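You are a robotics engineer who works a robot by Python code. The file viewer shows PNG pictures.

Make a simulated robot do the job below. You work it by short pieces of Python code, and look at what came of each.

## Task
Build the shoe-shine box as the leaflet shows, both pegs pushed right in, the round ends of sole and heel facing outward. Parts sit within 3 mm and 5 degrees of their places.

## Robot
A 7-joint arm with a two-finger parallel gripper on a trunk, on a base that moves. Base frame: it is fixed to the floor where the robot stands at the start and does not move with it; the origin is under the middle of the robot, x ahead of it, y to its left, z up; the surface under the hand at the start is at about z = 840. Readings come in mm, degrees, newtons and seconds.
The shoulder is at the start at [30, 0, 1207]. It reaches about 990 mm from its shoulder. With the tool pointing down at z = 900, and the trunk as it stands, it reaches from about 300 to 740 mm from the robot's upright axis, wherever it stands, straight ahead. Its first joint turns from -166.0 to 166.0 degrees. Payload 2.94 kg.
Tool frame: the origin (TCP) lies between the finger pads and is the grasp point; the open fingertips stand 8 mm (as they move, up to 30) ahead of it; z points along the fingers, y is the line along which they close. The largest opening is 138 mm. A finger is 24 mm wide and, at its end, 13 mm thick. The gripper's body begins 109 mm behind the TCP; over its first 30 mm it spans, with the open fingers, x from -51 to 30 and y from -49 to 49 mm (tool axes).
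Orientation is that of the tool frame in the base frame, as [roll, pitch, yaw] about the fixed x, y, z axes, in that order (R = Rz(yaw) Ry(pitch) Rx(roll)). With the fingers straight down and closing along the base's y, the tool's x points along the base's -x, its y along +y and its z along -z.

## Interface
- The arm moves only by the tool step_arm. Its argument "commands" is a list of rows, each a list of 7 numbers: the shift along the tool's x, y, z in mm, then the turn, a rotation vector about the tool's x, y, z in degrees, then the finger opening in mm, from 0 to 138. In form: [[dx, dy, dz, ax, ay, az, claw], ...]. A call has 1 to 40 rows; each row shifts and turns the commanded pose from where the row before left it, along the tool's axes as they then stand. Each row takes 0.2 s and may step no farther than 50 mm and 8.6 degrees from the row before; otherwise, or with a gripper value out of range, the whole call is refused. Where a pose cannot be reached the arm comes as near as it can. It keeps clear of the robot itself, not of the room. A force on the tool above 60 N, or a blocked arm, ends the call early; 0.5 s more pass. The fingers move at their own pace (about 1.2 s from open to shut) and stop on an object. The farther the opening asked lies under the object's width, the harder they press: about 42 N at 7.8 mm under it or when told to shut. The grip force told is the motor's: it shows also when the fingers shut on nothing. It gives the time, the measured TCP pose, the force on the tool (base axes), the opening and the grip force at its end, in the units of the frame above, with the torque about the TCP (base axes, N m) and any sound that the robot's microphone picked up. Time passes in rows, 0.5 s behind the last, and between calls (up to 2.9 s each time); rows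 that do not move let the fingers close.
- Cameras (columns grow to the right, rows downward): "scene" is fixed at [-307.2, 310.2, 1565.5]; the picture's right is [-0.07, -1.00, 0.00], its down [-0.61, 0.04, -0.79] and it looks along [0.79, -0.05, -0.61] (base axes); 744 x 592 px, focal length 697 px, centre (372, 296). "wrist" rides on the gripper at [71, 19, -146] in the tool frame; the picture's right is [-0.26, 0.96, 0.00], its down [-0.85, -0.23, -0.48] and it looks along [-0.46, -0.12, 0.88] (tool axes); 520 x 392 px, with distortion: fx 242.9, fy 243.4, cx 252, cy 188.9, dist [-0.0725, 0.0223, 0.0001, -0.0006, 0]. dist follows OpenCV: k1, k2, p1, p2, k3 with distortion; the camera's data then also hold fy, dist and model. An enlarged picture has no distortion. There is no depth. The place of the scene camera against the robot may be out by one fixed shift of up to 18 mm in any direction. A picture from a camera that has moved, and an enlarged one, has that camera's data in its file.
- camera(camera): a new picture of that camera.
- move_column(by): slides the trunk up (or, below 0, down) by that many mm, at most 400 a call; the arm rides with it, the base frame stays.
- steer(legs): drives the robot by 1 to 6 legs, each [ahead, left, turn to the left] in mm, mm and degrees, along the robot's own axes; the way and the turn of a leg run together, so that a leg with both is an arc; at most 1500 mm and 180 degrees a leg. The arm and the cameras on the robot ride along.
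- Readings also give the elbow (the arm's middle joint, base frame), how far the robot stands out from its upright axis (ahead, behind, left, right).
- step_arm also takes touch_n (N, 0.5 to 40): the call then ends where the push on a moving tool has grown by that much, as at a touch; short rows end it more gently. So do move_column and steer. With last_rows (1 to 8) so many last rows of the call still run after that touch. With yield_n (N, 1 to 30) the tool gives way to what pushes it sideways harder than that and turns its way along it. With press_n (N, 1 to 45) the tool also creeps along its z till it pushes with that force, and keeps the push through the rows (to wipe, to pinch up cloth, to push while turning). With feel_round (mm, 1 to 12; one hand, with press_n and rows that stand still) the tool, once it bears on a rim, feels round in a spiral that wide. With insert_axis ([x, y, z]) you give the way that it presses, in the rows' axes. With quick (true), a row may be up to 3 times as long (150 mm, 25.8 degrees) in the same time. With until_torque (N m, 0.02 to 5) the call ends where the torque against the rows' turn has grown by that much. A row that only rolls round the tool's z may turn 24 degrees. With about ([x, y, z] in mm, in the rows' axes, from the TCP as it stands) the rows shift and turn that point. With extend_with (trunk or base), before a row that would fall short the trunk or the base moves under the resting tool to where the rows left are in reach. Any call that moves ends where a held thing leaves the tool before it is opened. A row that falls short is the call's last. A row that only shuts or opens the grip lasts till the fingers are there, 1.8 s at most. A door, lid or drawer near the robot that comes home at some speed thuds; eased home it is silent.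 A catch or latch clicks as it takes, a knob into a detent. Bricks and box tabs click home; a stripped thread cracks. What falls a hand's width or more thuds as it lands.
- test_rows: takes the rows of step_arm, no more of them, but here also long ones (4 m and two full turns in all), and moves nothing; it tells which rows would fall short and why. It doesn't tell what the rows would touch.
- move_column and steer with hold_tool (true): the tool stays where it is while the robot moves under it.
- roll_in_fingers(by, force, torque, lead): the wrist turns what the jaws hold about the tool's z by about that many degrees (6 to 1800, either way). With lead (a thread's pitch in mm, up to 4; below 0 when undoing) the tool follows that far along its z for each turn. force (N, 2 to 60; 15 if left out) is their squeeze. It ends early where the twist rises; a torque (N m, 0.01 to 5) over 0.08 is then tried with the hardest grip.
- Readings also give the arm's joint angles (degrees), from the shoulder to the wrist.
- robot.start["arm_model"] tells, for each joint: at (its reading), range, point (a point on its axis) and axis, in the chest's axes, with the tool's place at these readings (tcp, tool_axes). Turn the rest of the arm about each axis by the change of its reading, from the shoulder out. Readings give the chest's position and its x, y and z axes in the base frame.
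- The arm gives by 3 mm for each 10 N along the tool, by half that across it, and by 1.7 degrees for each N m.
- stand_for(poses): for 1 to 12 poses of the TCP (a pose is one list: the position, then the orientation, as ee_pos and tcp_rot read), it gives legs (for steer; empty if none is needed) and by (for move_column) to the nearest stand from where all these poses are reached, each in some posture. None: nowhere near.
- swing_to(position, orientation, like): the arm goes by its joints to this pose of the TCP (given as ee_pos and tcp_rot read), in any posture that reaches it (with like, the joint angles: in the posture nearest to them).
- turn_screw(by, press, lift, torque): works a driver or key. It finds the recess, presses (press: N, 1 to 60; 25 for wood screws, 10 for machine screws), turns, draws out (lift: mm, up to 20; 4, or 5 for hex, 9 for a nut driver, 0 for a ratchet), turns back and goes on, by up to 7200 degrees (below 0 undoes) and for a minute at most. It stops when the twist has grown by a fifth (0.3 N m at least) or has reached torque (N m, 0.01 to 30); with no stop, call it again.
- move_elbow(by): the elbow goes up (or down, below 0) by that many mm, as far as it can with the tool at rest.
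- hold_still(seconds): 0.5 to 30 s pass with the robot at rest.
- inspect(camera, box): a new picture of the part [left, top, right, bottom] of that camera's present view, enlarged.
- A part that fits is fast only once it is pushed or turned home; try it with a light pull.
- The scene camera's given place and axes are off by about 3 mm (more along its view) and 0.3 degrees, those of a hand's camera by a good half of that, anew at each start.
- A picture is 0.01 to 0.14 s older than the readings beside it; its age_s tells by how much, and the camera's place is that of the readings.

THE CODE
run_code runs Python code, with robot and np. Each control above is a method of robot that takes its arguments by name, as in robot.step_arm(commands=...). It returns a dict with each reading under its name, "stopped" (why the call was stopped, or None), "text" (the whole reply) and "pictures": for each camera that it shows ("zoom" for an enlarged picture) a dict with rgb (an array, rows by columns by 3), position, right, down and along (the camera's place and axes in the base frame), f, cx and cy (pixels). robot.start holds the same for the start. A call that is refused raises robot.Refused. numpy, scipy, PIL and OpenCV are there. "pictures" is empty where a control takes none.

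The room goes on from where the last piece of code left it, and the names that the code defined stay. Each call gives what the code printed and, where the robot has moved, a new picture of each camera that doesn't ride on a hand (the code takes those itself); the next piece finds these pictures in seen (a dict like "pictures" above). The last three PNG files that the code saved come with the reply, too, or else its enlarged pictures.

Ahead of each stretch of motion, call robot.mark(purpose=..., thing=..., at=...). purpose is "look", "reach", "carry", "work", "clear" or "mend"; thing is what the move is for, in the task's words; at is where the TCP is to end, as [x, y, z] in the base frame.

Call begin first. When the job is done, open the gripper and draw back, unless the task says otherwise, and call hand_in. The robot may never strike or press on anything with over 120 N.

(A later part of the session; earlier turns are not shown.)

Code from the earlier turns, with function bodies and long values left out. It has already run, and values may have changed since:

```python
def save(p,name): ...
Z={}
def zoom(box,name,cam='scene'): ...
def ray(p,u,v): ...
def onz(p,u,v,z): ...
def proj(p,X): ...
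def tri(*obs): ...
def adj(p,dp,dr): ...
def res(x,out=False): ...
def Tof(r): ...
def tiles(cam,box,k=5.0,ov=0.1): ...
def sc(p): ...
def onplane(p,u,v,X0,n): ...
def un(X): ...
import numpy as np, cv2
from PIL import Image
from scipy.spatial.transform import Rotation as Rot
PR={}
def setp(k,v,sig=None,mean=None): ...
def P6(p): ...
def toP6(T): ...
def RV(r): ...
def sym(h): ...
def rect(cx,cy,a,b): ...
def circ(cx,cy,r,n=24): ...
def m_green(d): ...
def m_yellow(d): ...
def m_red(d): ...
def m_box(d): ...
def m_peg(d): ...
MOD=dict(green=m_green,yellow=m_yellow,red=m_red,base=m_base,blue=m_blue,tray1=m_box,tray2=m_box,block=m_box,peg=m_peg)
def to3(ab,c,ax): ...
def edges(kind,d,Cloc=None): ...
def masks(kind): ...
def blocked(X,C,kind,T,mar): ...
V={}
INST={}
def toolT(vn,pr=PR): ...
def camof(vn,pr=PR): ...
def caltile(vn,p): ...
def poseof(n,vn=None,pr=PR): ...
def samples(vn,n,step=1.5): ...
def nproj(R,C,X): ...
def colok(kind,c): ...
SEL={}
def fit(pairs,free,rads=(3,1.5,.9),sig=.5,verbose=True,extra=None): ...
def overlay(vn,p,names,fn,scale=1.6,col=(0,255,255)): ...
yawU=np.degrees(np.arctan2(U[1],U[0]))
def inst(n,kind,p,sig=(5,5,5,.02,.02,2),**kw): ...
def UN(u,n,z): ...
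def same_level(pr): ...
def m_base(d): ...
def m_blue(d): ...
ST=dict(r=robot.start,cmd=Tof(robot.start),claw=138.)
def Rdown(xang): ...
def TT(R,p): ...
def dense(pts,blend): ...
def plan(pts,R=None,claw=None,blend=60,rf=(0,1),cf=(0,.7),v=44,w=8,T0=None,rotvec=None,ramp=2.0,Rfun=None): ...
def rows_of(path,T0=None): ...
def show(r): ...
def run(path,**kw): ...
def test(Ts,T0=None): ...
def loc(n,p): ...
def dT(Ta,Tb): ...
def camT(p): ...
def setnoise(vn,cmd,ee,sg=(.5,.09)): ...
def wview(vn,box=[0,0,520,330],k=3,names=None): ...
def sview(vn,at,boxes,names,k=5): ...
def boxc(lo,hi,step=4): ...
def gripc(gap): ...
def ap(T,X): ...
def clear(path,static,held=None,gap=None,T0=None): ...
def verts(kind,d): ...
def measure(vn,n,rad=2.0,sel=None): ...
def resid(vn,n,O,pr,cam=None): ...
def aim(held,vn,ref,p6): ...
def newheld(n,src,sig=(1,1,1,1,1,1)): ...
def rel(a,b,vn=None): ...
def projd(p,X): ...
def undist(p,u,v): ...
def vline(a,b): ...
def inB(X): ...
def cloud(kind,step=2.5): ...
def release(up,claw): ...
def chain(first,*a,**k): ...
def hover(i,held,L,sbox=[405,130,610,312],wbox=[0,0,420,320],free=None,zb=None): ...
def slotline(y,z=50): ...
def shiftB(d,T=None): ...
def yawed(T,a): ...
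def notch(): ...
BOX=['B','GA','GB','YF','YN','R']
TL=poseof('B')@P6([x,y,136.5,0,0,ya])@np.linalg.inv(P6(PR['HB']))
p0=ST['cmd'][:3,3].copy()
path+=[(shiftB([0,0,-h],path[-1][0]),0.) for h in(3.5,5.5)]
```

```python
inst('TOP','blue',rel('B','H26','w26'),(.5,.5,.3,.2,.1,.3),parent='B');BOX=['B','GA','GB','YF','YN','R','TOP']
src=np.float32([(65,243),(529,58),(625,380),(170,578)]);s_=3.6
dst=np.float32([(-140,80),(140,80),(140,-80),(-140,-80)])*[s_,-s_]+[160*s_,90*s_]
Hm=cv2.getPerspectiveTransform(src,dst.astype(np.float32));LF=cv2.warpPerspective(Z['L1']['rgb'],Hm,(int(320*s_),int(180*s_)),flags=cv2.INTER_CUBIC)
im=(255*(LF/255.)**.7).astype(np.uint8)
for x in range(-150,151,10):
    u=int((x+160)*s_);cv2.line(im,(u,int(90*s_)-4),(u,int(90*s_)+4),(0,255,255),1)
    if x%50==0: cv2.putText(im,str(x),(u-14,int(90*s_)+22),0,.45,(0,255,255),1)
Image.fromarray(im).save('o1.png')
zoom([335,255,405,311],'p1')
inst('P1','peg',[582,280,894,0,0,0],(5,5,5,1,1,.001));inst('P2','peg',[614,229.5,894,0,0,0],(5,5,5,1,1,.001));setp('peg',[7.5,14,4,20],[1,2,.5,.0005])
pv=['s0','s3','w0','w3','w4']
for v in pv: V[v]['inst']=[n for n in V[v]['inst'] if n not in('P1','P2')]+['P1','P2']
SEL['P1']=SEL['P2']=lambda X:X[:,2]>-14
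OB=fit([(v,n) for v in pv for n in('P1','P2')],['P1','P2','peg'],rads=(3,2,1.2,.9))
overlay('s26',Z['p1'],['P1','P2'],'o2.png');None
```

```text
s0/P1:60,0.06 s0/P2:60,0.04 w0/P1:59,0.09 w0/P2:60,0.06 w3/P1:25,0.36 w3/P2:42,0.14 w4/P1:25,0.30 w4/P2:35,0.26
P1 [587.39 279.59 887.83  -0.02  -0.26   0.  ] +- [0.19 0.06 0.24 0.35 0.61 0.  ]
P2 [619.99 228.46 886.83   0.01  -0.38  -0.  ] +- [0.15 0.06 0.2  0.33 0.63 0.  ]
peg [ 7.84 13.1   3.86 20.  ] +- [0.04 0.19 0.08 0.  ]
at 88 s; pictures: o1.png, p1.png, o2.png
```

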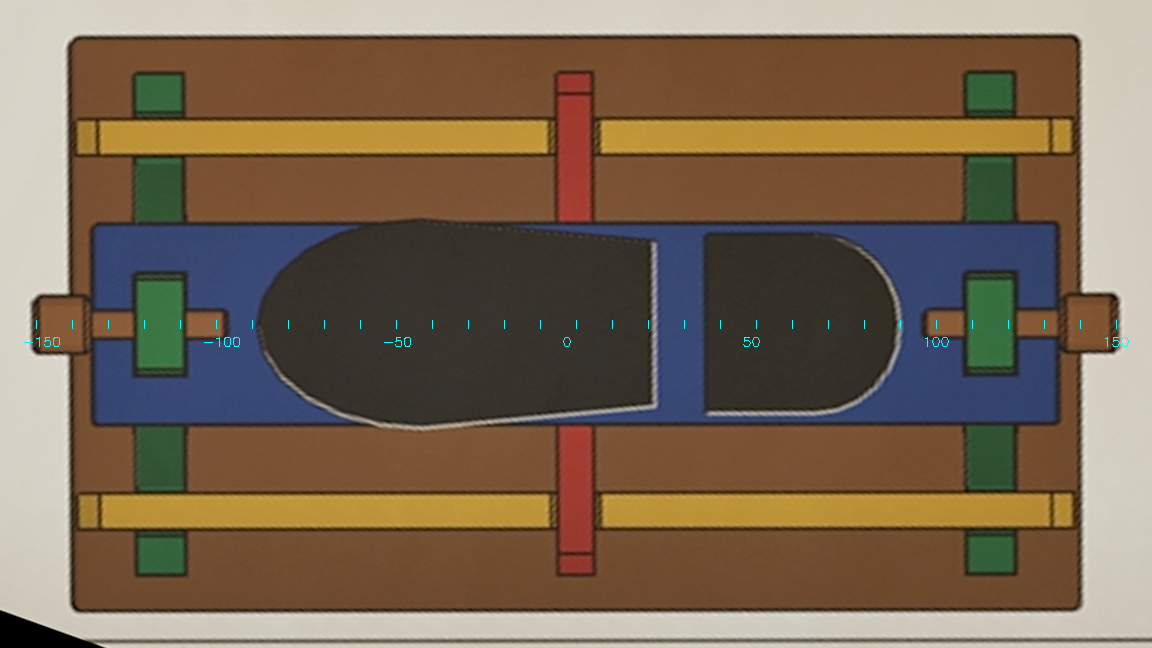

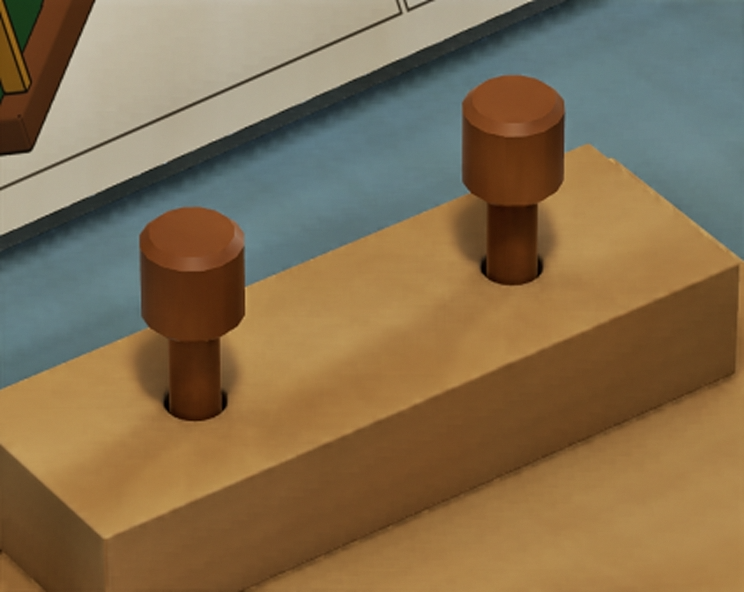

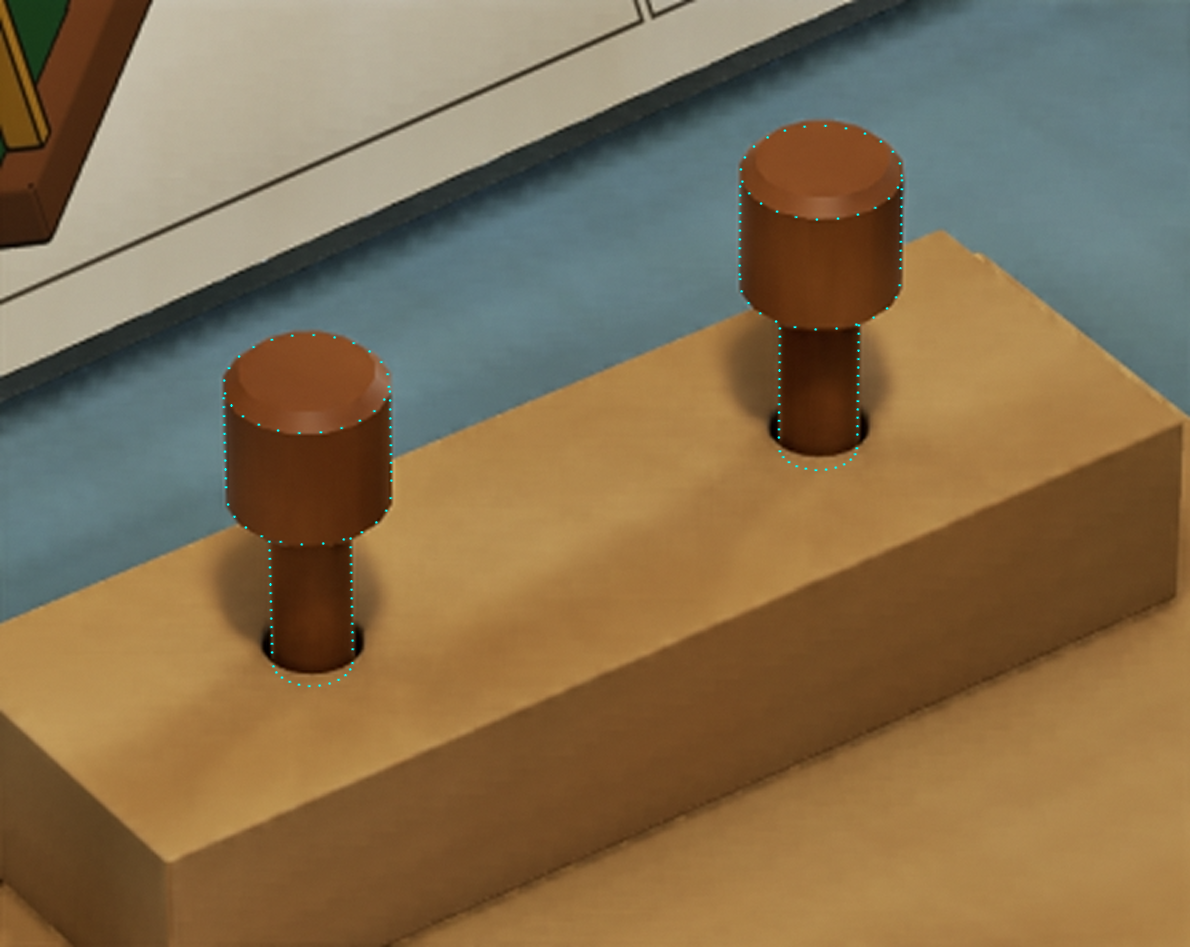

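```python
# peg frame: origin at the head's middle, +z from tip to head
def m_peg(d):
    R,H,r,L=d
    return [([circ(0,0,R,32)],-H,H,'z'),([circ(0,0,r)],-L,-H,'z'),([circ(0,0,R-1.5,32)],H,H+1.5,'z')]
MOD['peg']=m_peg;setp('peg',[7.9,6.5,3.88,44.8],[.2,.2,.1,1])
for n in('P1','P2'):
    p=PR[n].copy();p[2]=894.3;setp(n,p,(3,3,.3,1,1,.001));SEL[n]=lambda X:X[:,2]>-21
OB=fit([(v,n) for v in pv for n in('P1','P2')],['P1','P2'],rads=(2,1.2,.9))
AM=robot.start['arm_model']
def fk(q,chest):
    T=np.eye(4);pts=[];axs=[]
    for a,p,x,qq in zip(AM['at'],AM['point'],AM['axis'],q):
        p=np.array(p);x=np.array(x)/np.linalg.norm(x);pts.append(ap(T,p)+chest);axs.append(T[:3,:3]@x);R=RV(x*(qq-a));T=T@TT(R,p-R@p)
    T=T@TT(np.array(AM['tool_axes']).T,AM['tcp']);T[:3,3]+=chest;return T,np.array(pts),np.array(axs)
def track(path,q=None):
    q=np.array(ST['r']['joint angles'] if q is None else q,float);ch=np.array(ST['r']['chest position']);Q=[]
    for Tn,_ in path:
        for it in range(12):
            T,pts,axs=fk(q,ch);e=dT(Tn,T);J=np.vstack([np.cross(axs,T[:3,3]-pts).T*np.pi/180,axs.T]);q=q+np.linalg.pinv(J)@e*.6
        Q.append(q.copy())
    return np.array(Q)
def Ry(a): return RV([0,a,0])
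Bx,By=poseof('B')[:3,0],poseof('B')[:3,1];xB=PR['B'][5]+180
# left peg: tool 25 deg off the peg's axis ; right peg: 60 deg off
RpA=RV(By*25)@Rdown(xB);hA=np.array([0,-.5,22.5]);TpA=TT(RpA,PR['P1'][:3]-RpA@hA)
RiA=RV(-By*65)@Rdown(xB)
def TiA(x,dz=0): return TT(RiA,loc('B',[-x,0,141.7+dz])-RiA@hA)
R_=Rdown(160);RpB=RV(np.cross([0,0,1],R_[:,0])*60)@R_;hB=np.array([6.5,-.5,24]);TpB=TT(RpB,PR['P2'][:3]-RpB@hB)
RiB=RV(Bx*25)@RV(By*30)@Rdown(xB)
def TiB(x,dz=0): return TT(RiB,loc('B',[x,0,141.7+dz])-RiB@hB)
print('tip dirs',RiA@RpA.T@[0,0,-1],RiB@RpB.T@[0,0,-1],Bx)
MOD['sole0']=m_box;setp('sole0',[26,58,62]);inst('SH','sole0',[*UN(98,510,875),0,0,yawU]);setp('block',[22,48,15]);inst('BLK','block',[*((PR['P1'][:2]+PR['P2'][:2])/2),870.5,0,0,yawU])
setp('tray1',[20,150,110]);inst('RACK','tray1',[*UN(-200,520,866),0,0,yawU])
OBS=BOX+['DOOR','HAN','SH','BLK','RACK']
p0=ST['cmd'][:3,3].copy();Z_=np.array([0,0,1.])
ST['claw']=70.
pa1=plan([p0+[0,0,75],loc('B',[-200,10,222]),TpA[:3,3]-RpA[:,2]*55+Z_*40,TpA[:3,3]],RpA,claw=36,cf=(.15,1),blend=[38,70,45],rf=(.1,.85),ramp=3.5);ST['claw']=0.
pa2=plan([TpA[:3,3]+Z_*75,TiA(225,12)[:3,3],TiA(175,2.5)[:3,3]],RiA,T0=TpA,blend=[40,30],rf=(.16,.9),ramp=2.5,v=25)
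pa3=plan([TiA(142.5)[:3,3]],T0=pa2[-1][0],v=10)
pa4=plan([TiA(215,5)[:3,3],TpB[:3,3]-RpB[:,2]*35+Z_*35,TpB[:3,3]],RpB,T0=pa3[-1][0],blend=[40,30],rf=(.15,.85),ramp=3,v=30)
pa5=plan([TpB[:3,3]+Z_*110,loc('B',[-150,-110,200]),loc('B',[150,-110,185]),TiB(182,6)[:3,3]-By*35,TiB(175,2.5)[:3,3]],RiB,T0=TpB,blend=[60,90,60,25],rf=(.07,.85),ramp=3)
pa6=plan([TiB(142.5)[:3,3]],T0=pa5[-1][0],v=10)
q=None
for nm,pa,gp in [('1',pa1,None),('2',pa2,16),('3',pa3,16),('4',pa4,34),('5',pa5,16),('6',pa6,16)]:
    Q=track(pa,q);q=Q[-1];print(nm,len(pa),'end',q.round(),'min',Q.min(0).round(),'max',Q.max(0).round());clear(pa,OBS+(['P2'] if nm<'4' else []),gap=gp)
allp=pa1+pa2+pa3+pa4+pa5+pa6
test([T for T,_ in allp[2::3]]+[allp[-1][0]])
```

```text
s0/P1:110,0.05 s0/P2:114,0.05 w0/P1:121,0.12 w0/P2:120,0.12 w3/P1:110,0.06 w3/P2:105,0.06 w4/P1:111,0.14 w4/P2:104,0.10
P1 [588.63 279.52 893.4    0.    -0.33   0.  ] +- [0.05 0.05 0.08 0.28 0.34 0.  ]
P2 [620.11 228.45 893.38  -0.05  -0.26   0.  ] +- [0.06 0.04 0.09 0.28 0.45 0.  ]
tip dirs [ 0.42 -0.91 -0.  ] [-0.42  0.91  0.  ] [ 0.42 -0.91  0.  ]
1 14 end [-32.  59.  -6.  72.  38.  54.  70.] min [-32.  43. -22.  68.  17.  54.  66.] max [-24.  59.  -6.  73.  38.  72.  76.]
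clear 6 6 33 45 38 33 48 99 99 99 47 34 17 11
2 16 end [-70.  79. -47.  49. -13.  87. 114.] min [-70.  54. -47.  45. -13.  54.  70.] max [-32.  80.  -6.  72.  38.  91. 114.]
clear 15 30 46 50 54 99 99 99 99 99 99 99 99 51 37 32
3 6 end [-70.  78. -47.  55. -14.  82. 114.] min [-70.  78. -47.  50. -14.  82. 114.] max [-70.  79. -47.  55. -13.  87. 114.]
clear 30 25 17 9 4 2
4 11 end [-92.  77. -49.  90. -27.  28. 120.] min [-93.  71. -49.  52. -28.  28. 113.] max [-70.  79. -46.  92. -13.  85. 120.]
clear 6 20 41 58 99 99 99 53 31 19 15
5 19 end [24. 63. 12. 50. 28. 74. 31.] min [-92.  13. -52.  50. -29.  12.  19.] max [ 31.  76.  18. 128.  32.  74. 119.]
clear 22 44 99 99 51 45 49 56 99 99 99 59 58 56 45 35 37 33 31
6 6 end [23. 59. 13. 59. 29. 69. 30.] min [23. 59. 12. 50. 28. 69. 30.] max [24. 63. 13. 59. 29. 74. 31.]
clear 31 25 17 9 3 1
every row is in reach
at 88 s; pictures: scene
```

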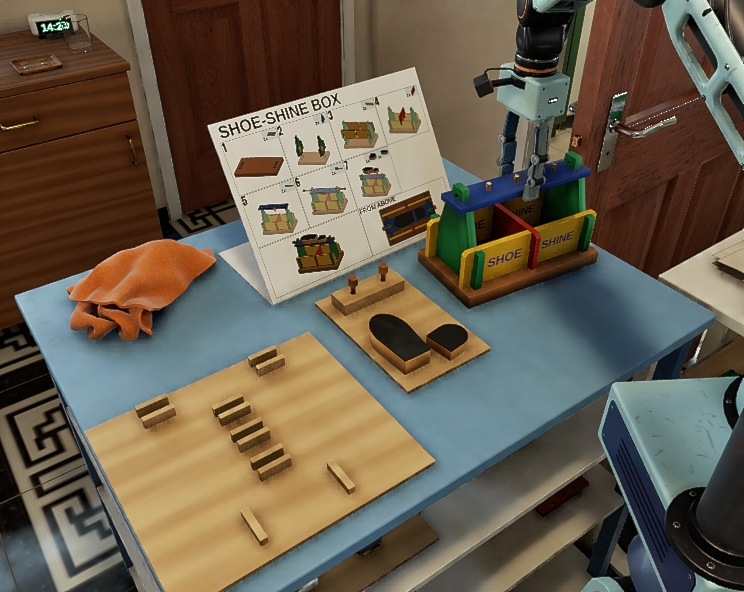

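```python
p0=ST['cmd'][:3,3].copy()
robot.mark(purpose='clear',thing='blue top board',at=(p0+[0,0,2.5]).round(1).tolist())
r=run(release([0,0,2.5],74))
path=plan([p0+[0,0,78],loc('B',[-200,10,222]),TpA[:3,3]-RpA[:,2]*55+Z_*40,TpA[:3,3]],RpA,claw=36,cf=(.17,1),blend=[38,70,45],rf=(.1,.85),ramp=3.5)
clear(path,OBS+['P1','P2'])
robot.mark(purpose='reach',thing='first peg',at=TpA[:3,3].round(1).tolist())
r=run(path)
L=BOX+['P1','P2']
wview('w27',[150,60,400,300],4,L);sview('s27','w27',[[335,245,405,311]],L,6)
OB=fit([('w27',n) for n in ['P1','P2','B','GA','YF','TOP']],['n_w27'],rads=(3,2,1.2,.9))
print('actual-cmd',dT(toolT('w27'),ST['cmd']),'P1 in tool',toP6(np.linalg.inv(toolT('w27'))@poseof('P1')))
overlay('w27',zoom([150,90,380,263],'o1','wrist'),L,'o1.png',2);overlay('s27',zoom([310,215,430,311],'o2'),L,'o2.png');None
```

```text
{'stopped': None, 'time_s': 88.6, 'ee_pos': [699.8, -0.2, 1013.0], 'tcp_rot': [179.9, -0.4, 114.9], 'contact_force': [-0.1, 0.0, 0.6], 'torque': [-0.04, 0.01, 0.0], 'finger_gap': 73.7, 'grip_force': 0.1, 'joint angles': [-24.2, 48.7, -21.0, 72.5, 18.2, 62.1, 66.4], "joints allow a turn about the tool's z of": [120.0, -270.0], 'trunk travel left (down, up)': [-427.0, 27.0], 'robot x, y, heading': [77.2, -129.6, 0.1], 'chest position': [75.6, -129.6, 1207.4]}
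  off aim [-1.25 -0.41 -0.23] [ 0.09 -0.17 -0.25]
clear 8 9 36 48 39 34 49 99 99 99 39 13 9 9
{'stopped': None, 'time_s': 91.9, 'ee_pos': [592.4, 271.0, 913.6], 'tcp_rot': [-179.6, -25.3, 115.0], 'contact_force': [-0.1, -0.7, 0.5], 'torque': [0.0, -0.02, 0.01], 'finger_gap': 36.5, 'grip_force': 0.1, 'joint angles': [-32.4, 59.0, -6.0, 72.2, 38.7, 54.0, 69.7], "joints allow a turn about the tool's z of": [110.0, -290.0], 'trunk travel left (down, up)': [-427.0, 27.0], 'robot x, y, heading': [77.2, -129.6, 0.1], 'chest position': [76.0, -129.2, 1205.9]}
  off aim [-0.69 -0.11 -0.19] [0.12 0.45 0.25]
w27/P1:89,0.07 w27/P2:89,0.06
n_w27 [ 1.22 -0.49 -0.3  -0.08 -0.13  0.12] +- [0.07 0.08 0.32 0.09 0.09 0.07]
actual-cmd [ 0.65  0.39 -0.67  0.11  0.28  0.12] P1 in tool [  0.13  -1.16  21.87 156.94  10.87 112.71]
at 92 s; pictures: scene, w.png, o1.png, o2.png
```

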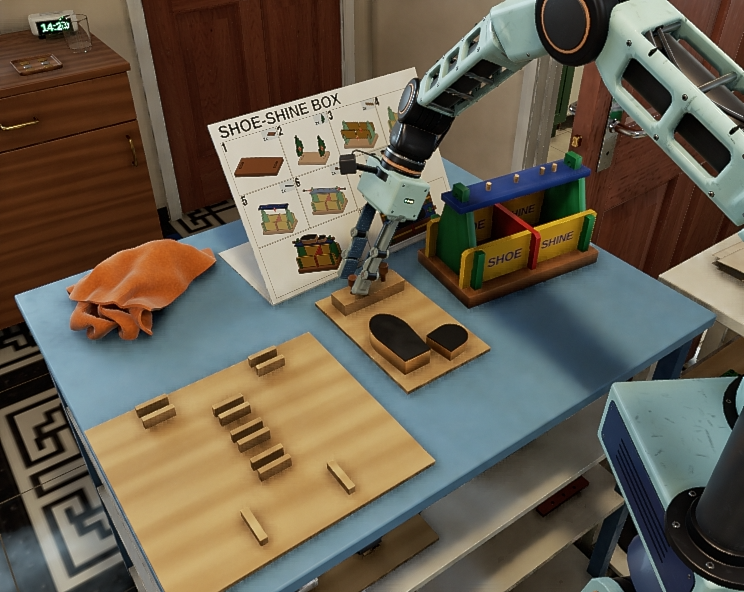

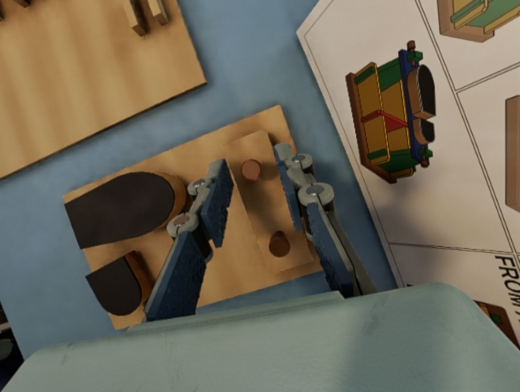

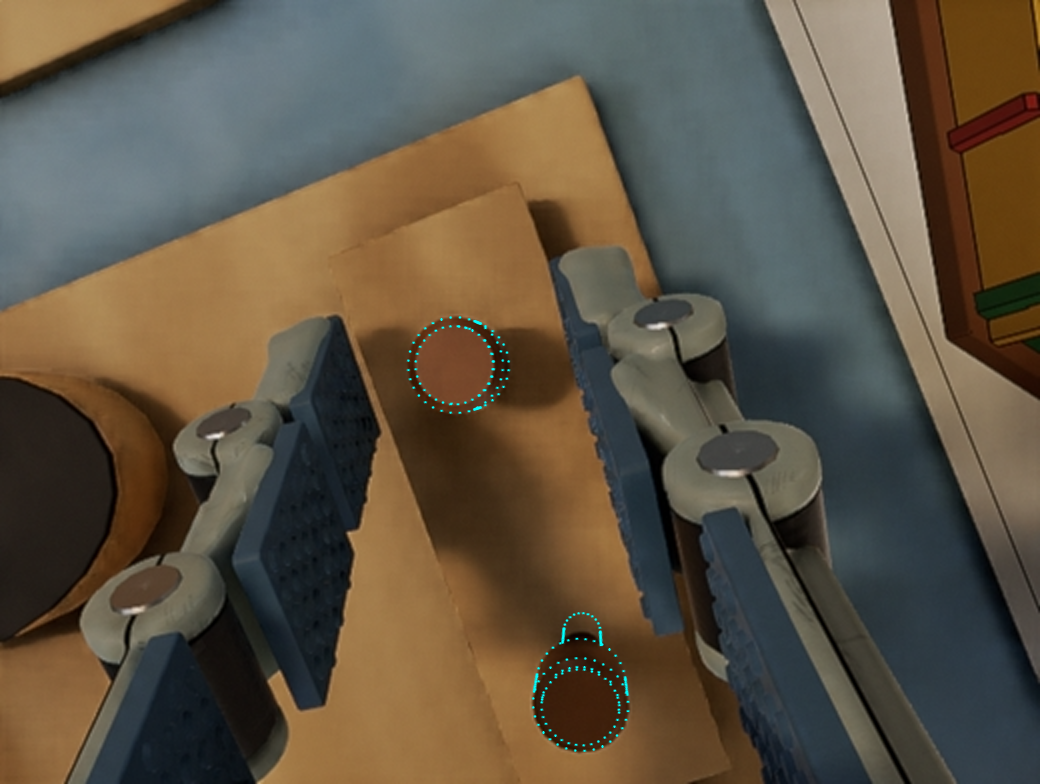

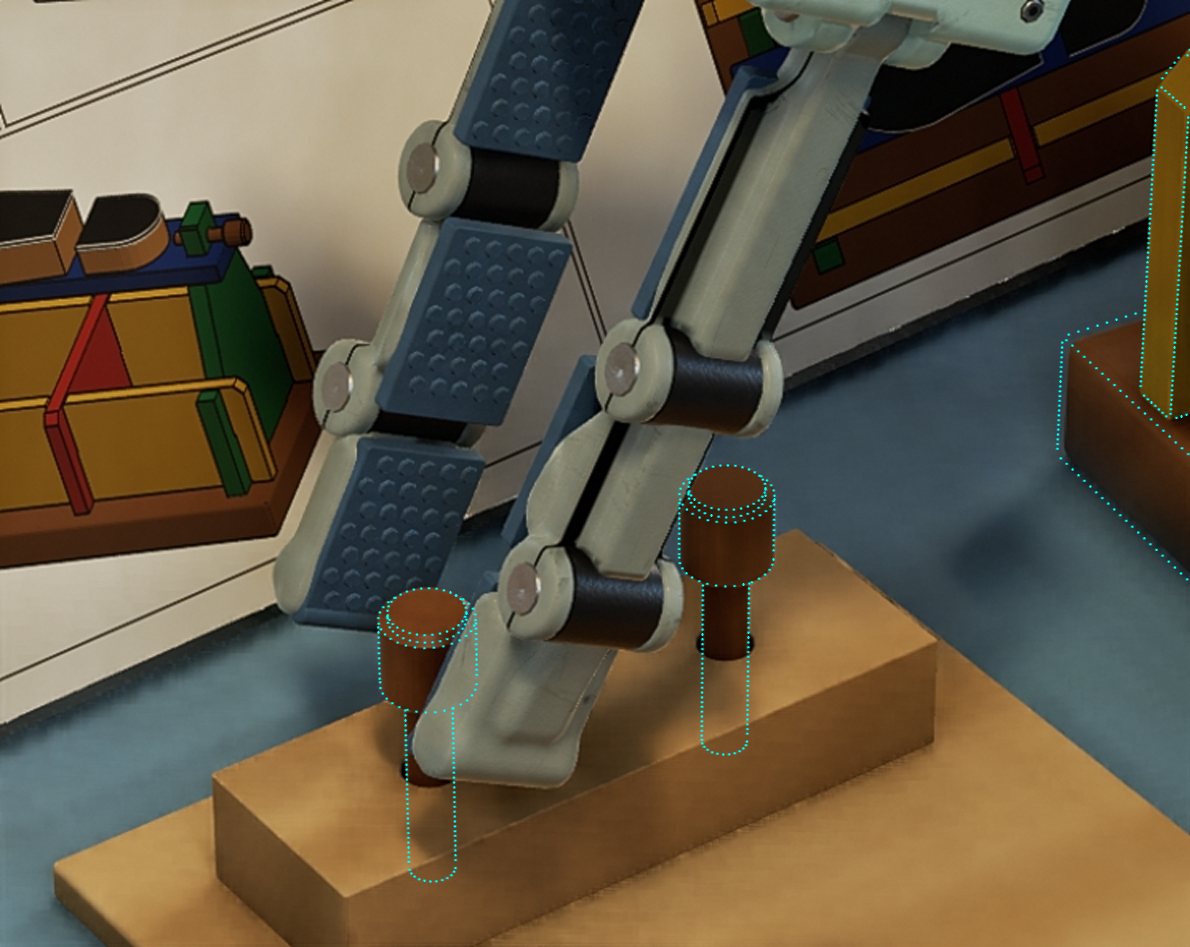

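```python
T=toolT('w27');Ti=np.linalg.inv(T);pz=caltile('s27',Z['o2'])
for uv,y in [((308,626),18.2),((375,631),18.2),((367,449),18.2),((484,458),18.2),((435,780),-30),((565,787),-30)]:
    print(ap(Ti,onplane(pz,uv[0]/1.6,uv[1]/1.6,T[:3,3]+T[:3,1]*y,T[:3,1])))
Cs=camof('s27')[1]
def sight(q,X):
    T,pts,axs=fk(q,np.array(ST['r']['chest position']));d=(Cs-X)/np.linalg.norm(Cs-X);o=[]
    for a,b in[(pts[1],pts[3]),(pts[3],pts[5])]:
        P_=np.linspace(a,b,30)-X;o.append(np.linalg.norm(P_-np.outer(P_@d,d),axis=1).min())
    return np.round(o),un(pts[3])
for roll in(-30,-20,-10,0,10,20,35,50,70):
    Ri=RV(Bx*roll)@RV(-By*65)@Rdown(xB);Th=TT(Ri,loc('B',[-175,0,144])-Ri@hA)
    pa=plan([TpA[:3,3]+Z_*75,Th[:3,3]-Bx*50+Z_*10,Th[:3,3]],Ri,blend=[40,30],rf=(.16,.9),ramp=2.5,v=25);q=track(pa)[-1]
    print(roll,len(pa),q.round(),sight(q,loc('B',[-128,0,142])))
```

```text
[ 9.78 18.2  29.74]
[-3.51 18.2  29.36]
[12.5  18.2  -3.53]
[-10.51  18.2   -4.53]
[ 11.78 -30.    29.45]
[-13.65 -30.    28.59]
-30 17 [ -45.   92. -129.  -15. -106.  238.  -90.] (array([82., 49.]), array([ 110.4,  379. , 1215.8]))
-20 16 [ -58.  471.  203. -686.  -84.  219. -463.] (array([86., 66.]), array([  26.9,  340.9, 1107.9]))
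-10 16 [-65.  82. -44.  39. -14.  96. 104.] (array([11., 11.]), array([  -9.6,  337.1, 1229.3]))
0 16 [-70.  79. -47.  50. -13.  87. 114.] (array([14., 14.]), array([ -35.5,  318.8, 1250.6]))
10 16 [-75.  78. -50.  58. -12.  80. 123.] (array([ 7., 11.]), array([ -58.2,  300.4, 1260.4]))
20 16 [-80.  78. -54.  65. -10.  73. 133.] (array([ 8., 12.]), array([ -79.6,  281.7, 1260.6]))
35 17 [-87.  81. -61.  72.  -6.  65. 145.] (array([42., 43.]), array([-109.3,  253.6, 1243.2]))
50 17 [-93.  88. -69.  77.   0.  59. 157.] (array([91., 92.]), array([-132.5,  226.4, 1205.4]))
70 19 [-98. 101. -79.  80.  11.  57. 171.] (array([164., 158.]), array([-142.7,  195.3, 1131.4]))
at 92 s; pictures: none, as the robot has not moved
```

```python
T=ST['cmd']@P6([0,-.6,-.6,0,0,0])
r=run([(T,0.)])
robot.mark(purpose='carry',thing='first peg',at=TiA(142.5)[:3,3].round(1).tolist())
r=run(plan([T[:3,3]+Z_*42],v=20))
preA=TT(RpA.T,hA);inst('HP1','peg',np.zeros(6),(1.5,1.5,1.5,2,2,.001),parent='tool',pre=preA)
L=BOX+['HP1','P2']
wview('w28',[200,120,330,290],5,L);sview('s28','w28',[[315,225,400,300]],L,6)
OB=fit([('w28','HP1'),('w28','P2'),('s28','HP1')],['n_w28','HP1'],rads=(2.5,1.5,1,.8))
def pegtool(n):
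    T=INST[n]['pre']@P6(PR[n]);a=-T[:3,2];print('head in tool',T[:3,3],'axis angles',np.degrees([np.arctan2(a[0],a[2]),np.arcsin(a[1])]))
pegtool('HP1')
overlay('w28',zoom([200,130,310,213],'o1','wrist'),L,'o1.png',2);overlay('s28',zoom([320,230,400,294],'o2'),L,'o2.png');None
```

```text
{'stopped': None, 'time_s': 92.6, 'ee_pos': [591.4, 271.0, 913.9], 'tcp_rot': [-179.7, -25.3, 115.1], 'contact_force': [0.2, 0.5, 0.5], 'torque': [-0.03, 0.0, 0.02], 'finger_gap': 16.1, 'grip_force': 40.3, 'joint angles': [-32.3, 58.8, -6.0, 72.4, 38.7, 54.0, 69.6], "joints allow a turn about the tool's z of": [110.0, -290.0], 'trunk travel left (down, up)': [-427.0, 27.0], 'robot x, y, heading': [77.2, -129.6, 0.1], 'chest position': [75.9, -129.2, 1205.9]}
  off aim [-1.26  0.37 -0.44] [0.16 0.37 0.31]
{'stopped': None, 'time_s': 93.7, 'ee_pos': [593.6, 270.7, 956.7], 'tcp_rot': [-179.8, -25.2, 115.0], 'contact_force': [0.6, 0.0, 1.0], 'torque': [-0.02, 0.0, 0.0], 'finger_gap': 16.1, 'grip_force': 41.5, 'joint angles': [-32.8, 54.8, -6.8, 72.6, 37.4, 57.3, 72.0], "joints allow a turn about the tool's z of": [110.0, -290.0], 'trunk travel left (down, up)': [-427.0, 27.0], 'robot x, y, heading': [77.2, -129.6, 0.1], 'chest position': [76.0, -129.2, 1205.8]}
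  off aim [0.94 0.07 0.36] [0.11 0.25 0.17]
w28/HP1:68,0.07 w28/P2:43,0.10 s28/HP1:80,0.10
n_w28 [-0.04 -0.35 -0.52  0.02 -0.08  0.03] +- [0.16 0.14 0.42 0.09 0.09 0.09]
HP1 [-0.48 -0.54  0.42 -0.07  0.67  0.  ] +- [0.11 0.1  0.43 0.22 0.5  0.  ]
head in tool [-0.09 -1.16 22.  ] axis angles [-24.78  -0.64]
at 94 s; pictures: scene, w.png, o1.png, o2.png
```

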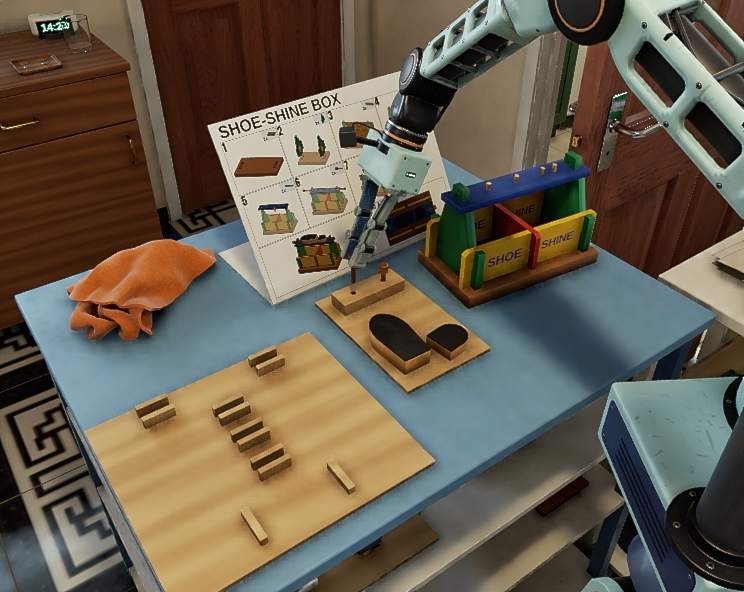

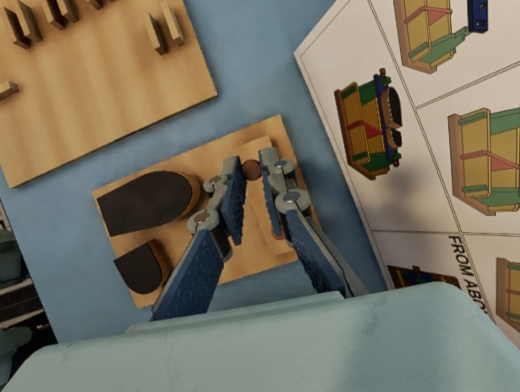

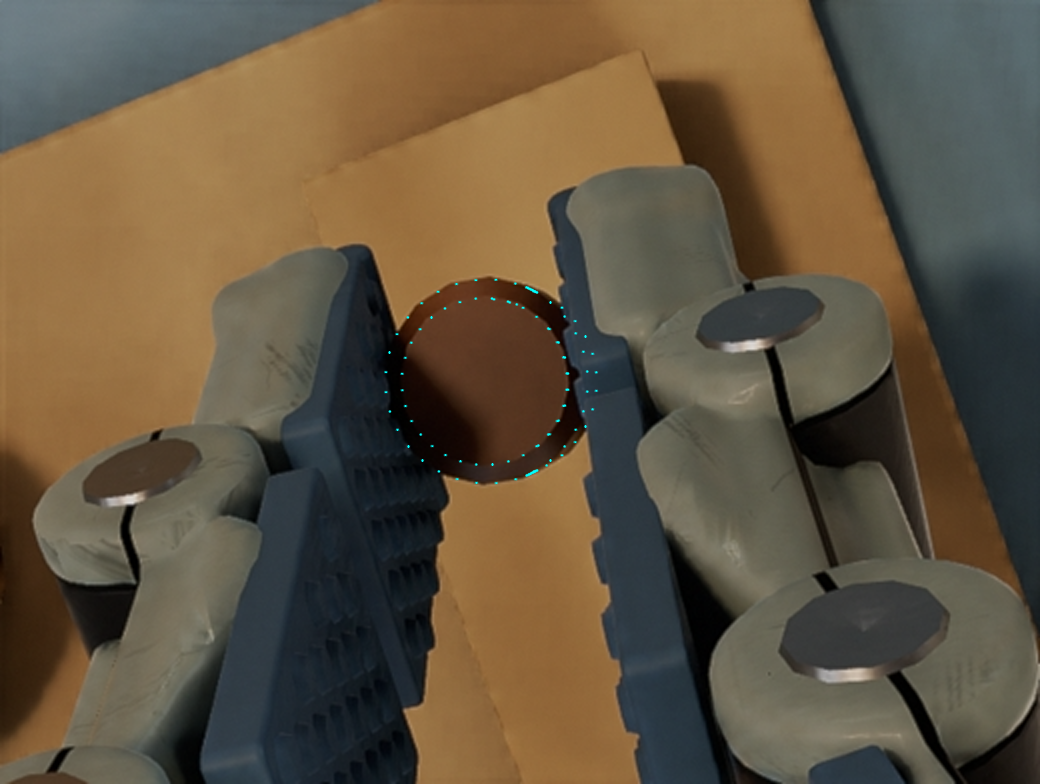

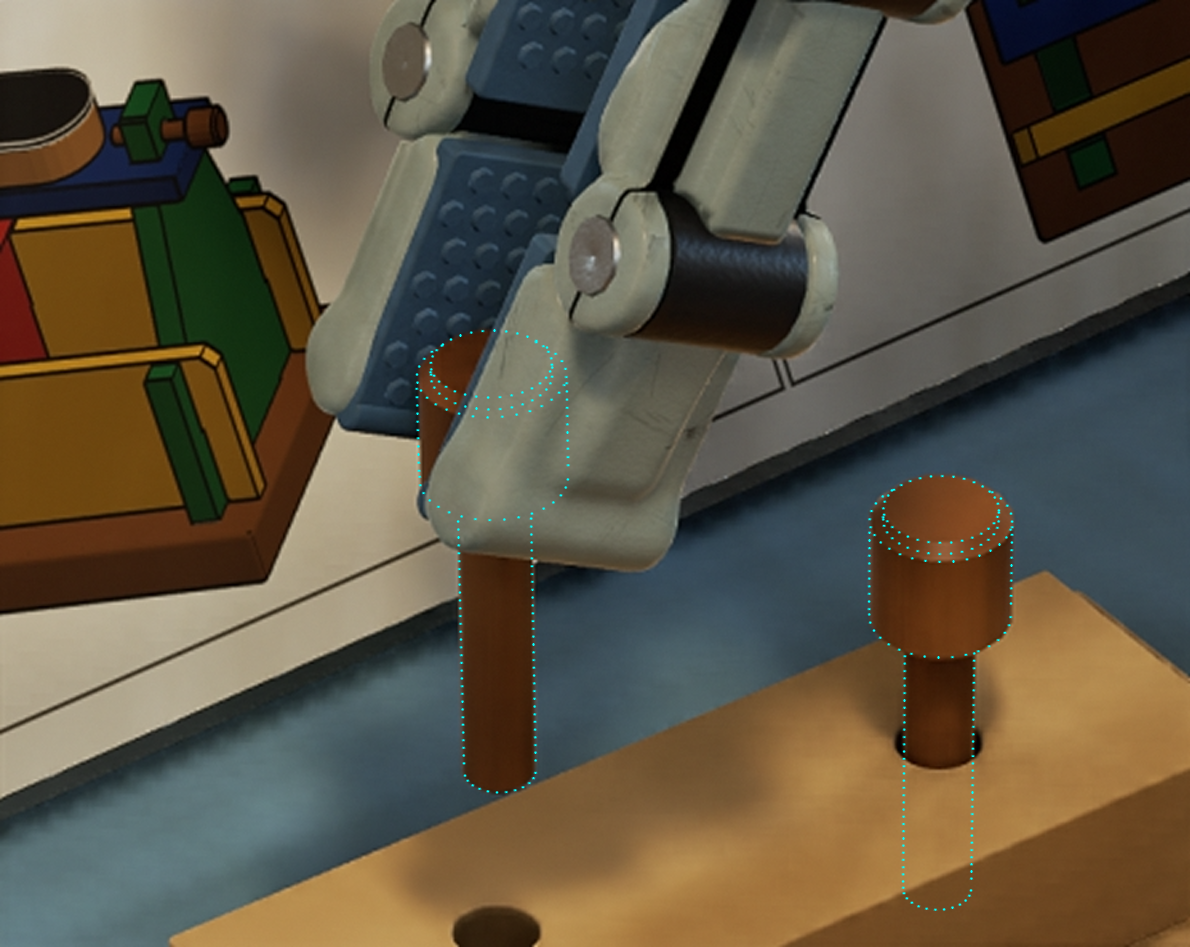

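```python
def pegT(n,vn=None,T=None): return (toolT(vn) if T is None else T)@INST[n]['pre']@P6(PR[n])
def align(n,R,head,tipdir):
    G=INST[n]['pre']@P6(PR[n]);a=R@-G[:3,2];ax=np.cross(a,tipdir);R=Rot.from_rotvec(ax).as_matrix()@R;return TT(R,head-R@G[:3,3])
holeA=loc('GA',[0,0,PR['green'][12]]);holeB=loc('GB',[0,0,PR['green'][12]]);print(inB(holeA),inB(holeB))
Th=align('HP1',RiA,holeA-Bx*59+Z_*2.5,Bx);p0=ST['cmd'][:3,3].copy()
path=plan([p0+Z_*35,Th[:3,3]-Bx*48+Z_*10,Th[:3,3]-Bx*6+Z_*1.2],Th[:3,:3],blend=[30,30],rf=(.04,.88),ramp=2.5,v=25)
path+=[(TT(Th[:3,:3],Th[:3,3]-Bx*2+Z_*.4),0.),(Th,0.)]
clear(path,OBS+['P2'],'HP1',16);t_=robot.test_rows(commands=rows_of(path))['text'];print(t_,track(path).min(0),track(path).max(0));assert t_.startswith('every')
r=run(path)
def pegrep(n,vn,hole):
    T=pegT(n,vn);Rb=poseof('B')[:3,:3];print('head-hole',Rb.T@(T[:3,3]-hole),'tip-hole',Rb.T@(T[:3,3]-T[:3,2]*46-hole))
newheld('HP29','HP1',(.3,.3,.4,.3,.5,.001));L=BOX+['HP29','P2']
wview('w29',[100,0,420,300],4,L);sview('s29','w29',[[395,150,610,312]],L,6)
OB=fit([('w29',n) for n in BOX],['n_w29'],rads=(3,2,1.2),verbose=False)
OB=fit([('w29',n) for n in BOX+['HP29']],['n_w29','HP29'],rads=(1.2,.9))
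print('actual-cmd',dT(toolT('w29'),ST['cmd']));pegtool('HP29');pegrep('HP29','w29',holeA)
overlay('w29',zoom([150,50,350,201],'o1','wrist'),L,'o1.png',2);overlay('s29',zoom([395,160,495,240],'o2'),L,'o2.png');None
```

```text
[-115.1   -0.   141.7] [115.2   0.1 141.5]
clear 52/25 55/34 59/36 99/33 99/36 99/42 99/51 99/99 99/99 99/58 99/46 99/34 55/20 41/8 37/4 33/3 31/3
every row is in reach [-70.26  51.96 -46.22  45.95 -13.93  57.32  72.3 ] [-33.03  79.32  -7.01  73.05  37.21  90.08 114.35]
{'stopped': None, 'time_s': 97.7, 'ee_pos': [619.6, 176.4, 1019.6], 'tcp_rot': [179.6, 65.1, 115.1], 'contact_force': [0.7, 0.9, 0.0], 'torque': [0.0, -0.01, 0.04], 'finger_gap': 16.1, 'grip_force': 41.7, 'joint angles': [-70.0, 78.5, -45.5, 50.7, -14.4, 86.4, 114.9], "joints allow a turn about the tool's z of": [70.0, -300.0], 'trunk travel left (down, up)': [-427.0, 27.0], 'robot x, y, heading': [77.2, -129.6, 0.1], 'chest position': [75.9, -129.2, 1205.8]}
  off aim [-0.04  0.19  0.88] [ 0.19 -0.1  -0.1 ]
w29/B:54,0.03 w29/GA:256,0.14 w29/GB:66,0.34 w29/YF:181,0.05 w29/YN:131,0.12 w29/R:24,0.09 w29/TOP:41,0.06 w29/HP29:65,0.06
n_w29 [ 0.47 -0.43  1.42  0.11 -0.01 -0.05] +- [0.09 0.13 0.09 0.05 0.04 0.03]
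HP29 [-0.51 -0.46  0.45 -0.07  0.71  0.  ] +- [0.13 0.11 0.39 0.3  0.48 0.  ]
actual-cmd [ 1.16 -0.07 -0.09  0.36 -0.09 -0.27]
head in tool [ 0.01 -1.15 22.  ] axis angles [-24.76  -0.67]
head-hole [-58.53   0.97   2.22] tip-hole [-12.53   0.73   1.97]
at 98 s; pictures: scene, w.png, o1.png, o2.png
```

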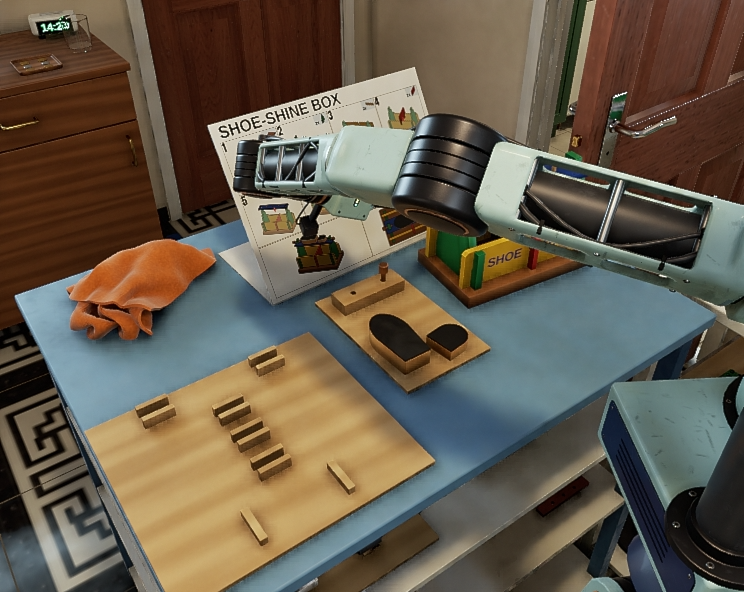

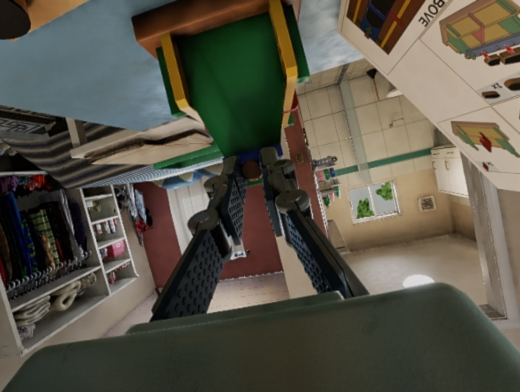

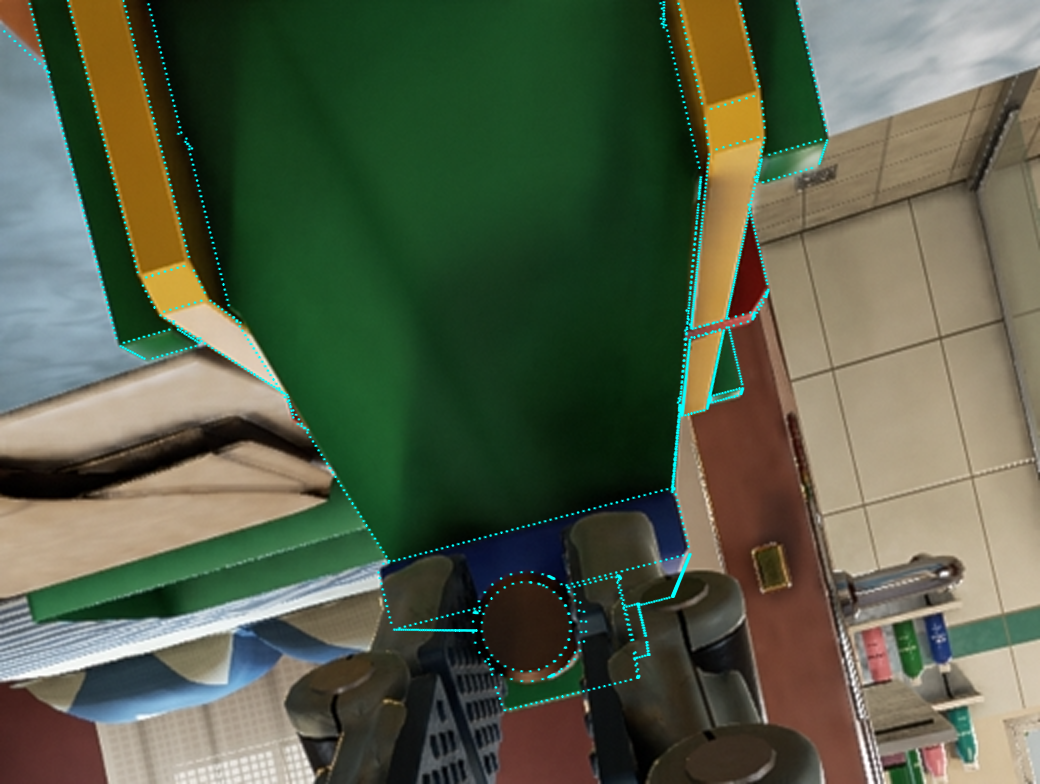

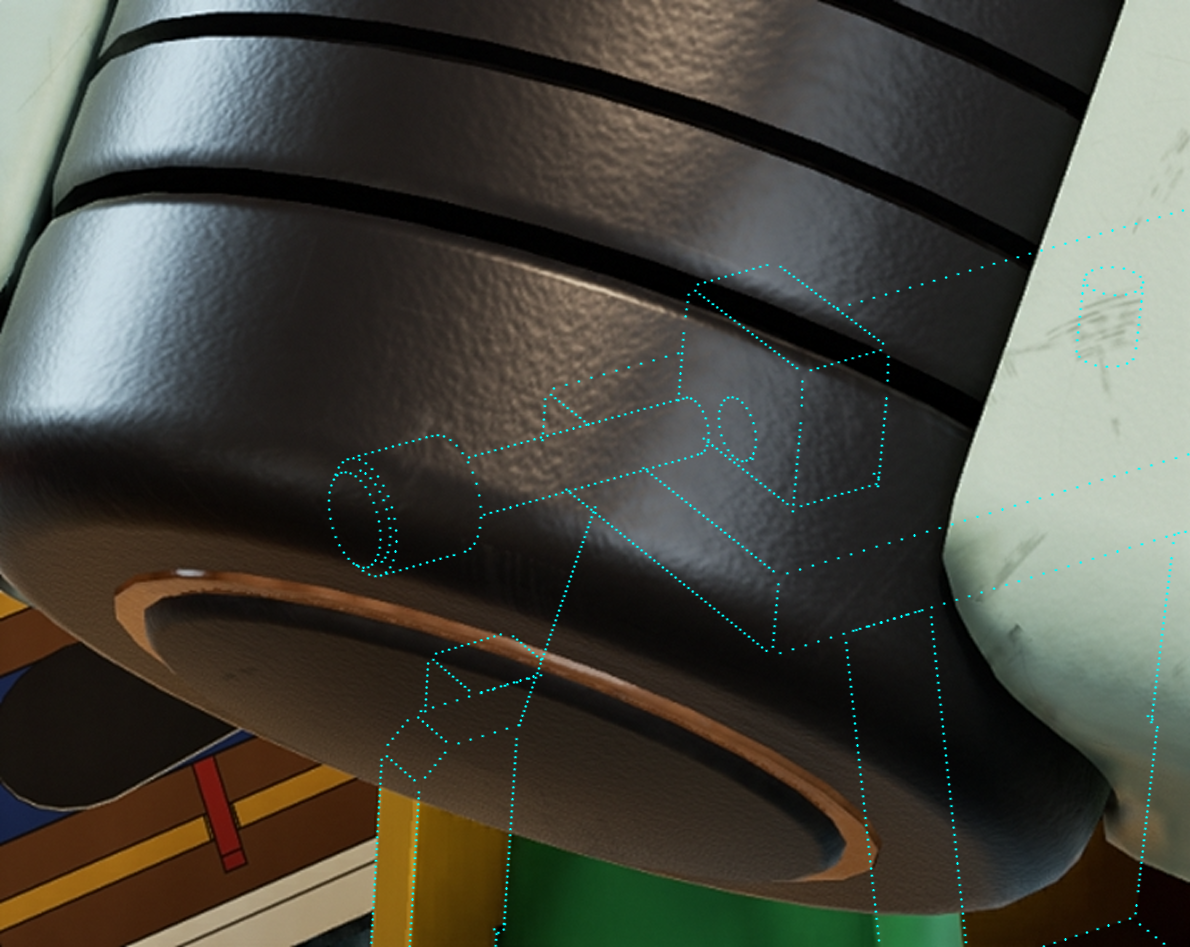

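```python
robot.mark(purpose='work',thing='first peg',at=shiftB([31,-.8,-2.1])[:3,3].round(1).tolist())
r=run([(shiftB([1.5,-.5,-1.3]),0.),(shiftB([3.0,-.8,-2.05]),0.),(shiftB([3.8,-.8,-2.05]),0.)])
def pegcheck(i,src,hole,scene=False):
    n='HP%d'%i;w='w%d'%i;newheld(n,src,(.3,.3,.4,.3,.4,.001));L=BOX+[n]
    wview(w,[100,0,420,300],4,L);fit([(w,k) for k in BOX],['n_'+w],rads=(3,2,1.2),verbose=False)
    pr_=[(w,k) for k in L]
    if scene: sview('s%d'%i,w,[scene],L,6);pr_+=[('s%d'%i,n)]
    fit(pr_,['n_'+w,n],rads=(1.5,1.2,.9))
    print('actual-cmd',dT(toolT(w),ST['cmd']));pegtool(n);pegrep(n,w,hole)
    overlay(w,zoom([180,100,320,206],'o1','wrist'),L,'o1.png',2)
pegcheck(30,'HP29',holeA)
```

```text
{'stopped': None, 'time_s': 98.6, 'ee_pos': [619.9, 172.9, 1016.3], 'tcp_rot': [179.7, 65.1, 115.0], 'contact_force': [-0.7, 0.8, -0.6], 'torque': [-0.02, 0.0, 0.02], 'finger_gap': 16.1, 'grip_force': 42.0, 'joint angles': [-70.1, 78.4, -45.6, 51.8, -14.4, 85.5, 115.1], "joints allow a turn about the tool's z of": [80.0, -300.0], 'trunk travel left (down, up)': [-427.0, 27.0], 'robot x, y, heading': [77.2, -129.6, 0.1], 'chest position': [76.0, -129.2, 1205.9]}
  off aim [-0.62  0.47 -0.37] [ 0.17 -0.06 -0.29]
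w30/B:51,0.02 w30/GA:248,0.15 w30/GB:25,0.05 w30/YF:159,0.03 w30/YN:129,0.13 w30/R:22,0.10 w30/TOP:21,0.09 w30/HP30:65,0.06
n_w30 [-0.01  0.12  1.44 -0.05  0.05  0.02] +- [0.1  0.15 0.11 0.06 0.04 0.03]
HP30 [-0.51 -0.45  0.49 -0.06  0.74  0.  ] +- [0.13 0.11 0.39 0.3  0.39 0.  ]
actual-cmd [ 0.47  0.15 -0.8   0.25 -0.1  -0.22]
head in tool [ 0.03 -1.16 21.98] axis angles [-24.74  -0.69]
head-hole [-55.24  -0.35  -0.52] tip-hole [-9.25 -0.57 -0.7 ]
at 99 s; pictures: scene, w.png, o1.png
```

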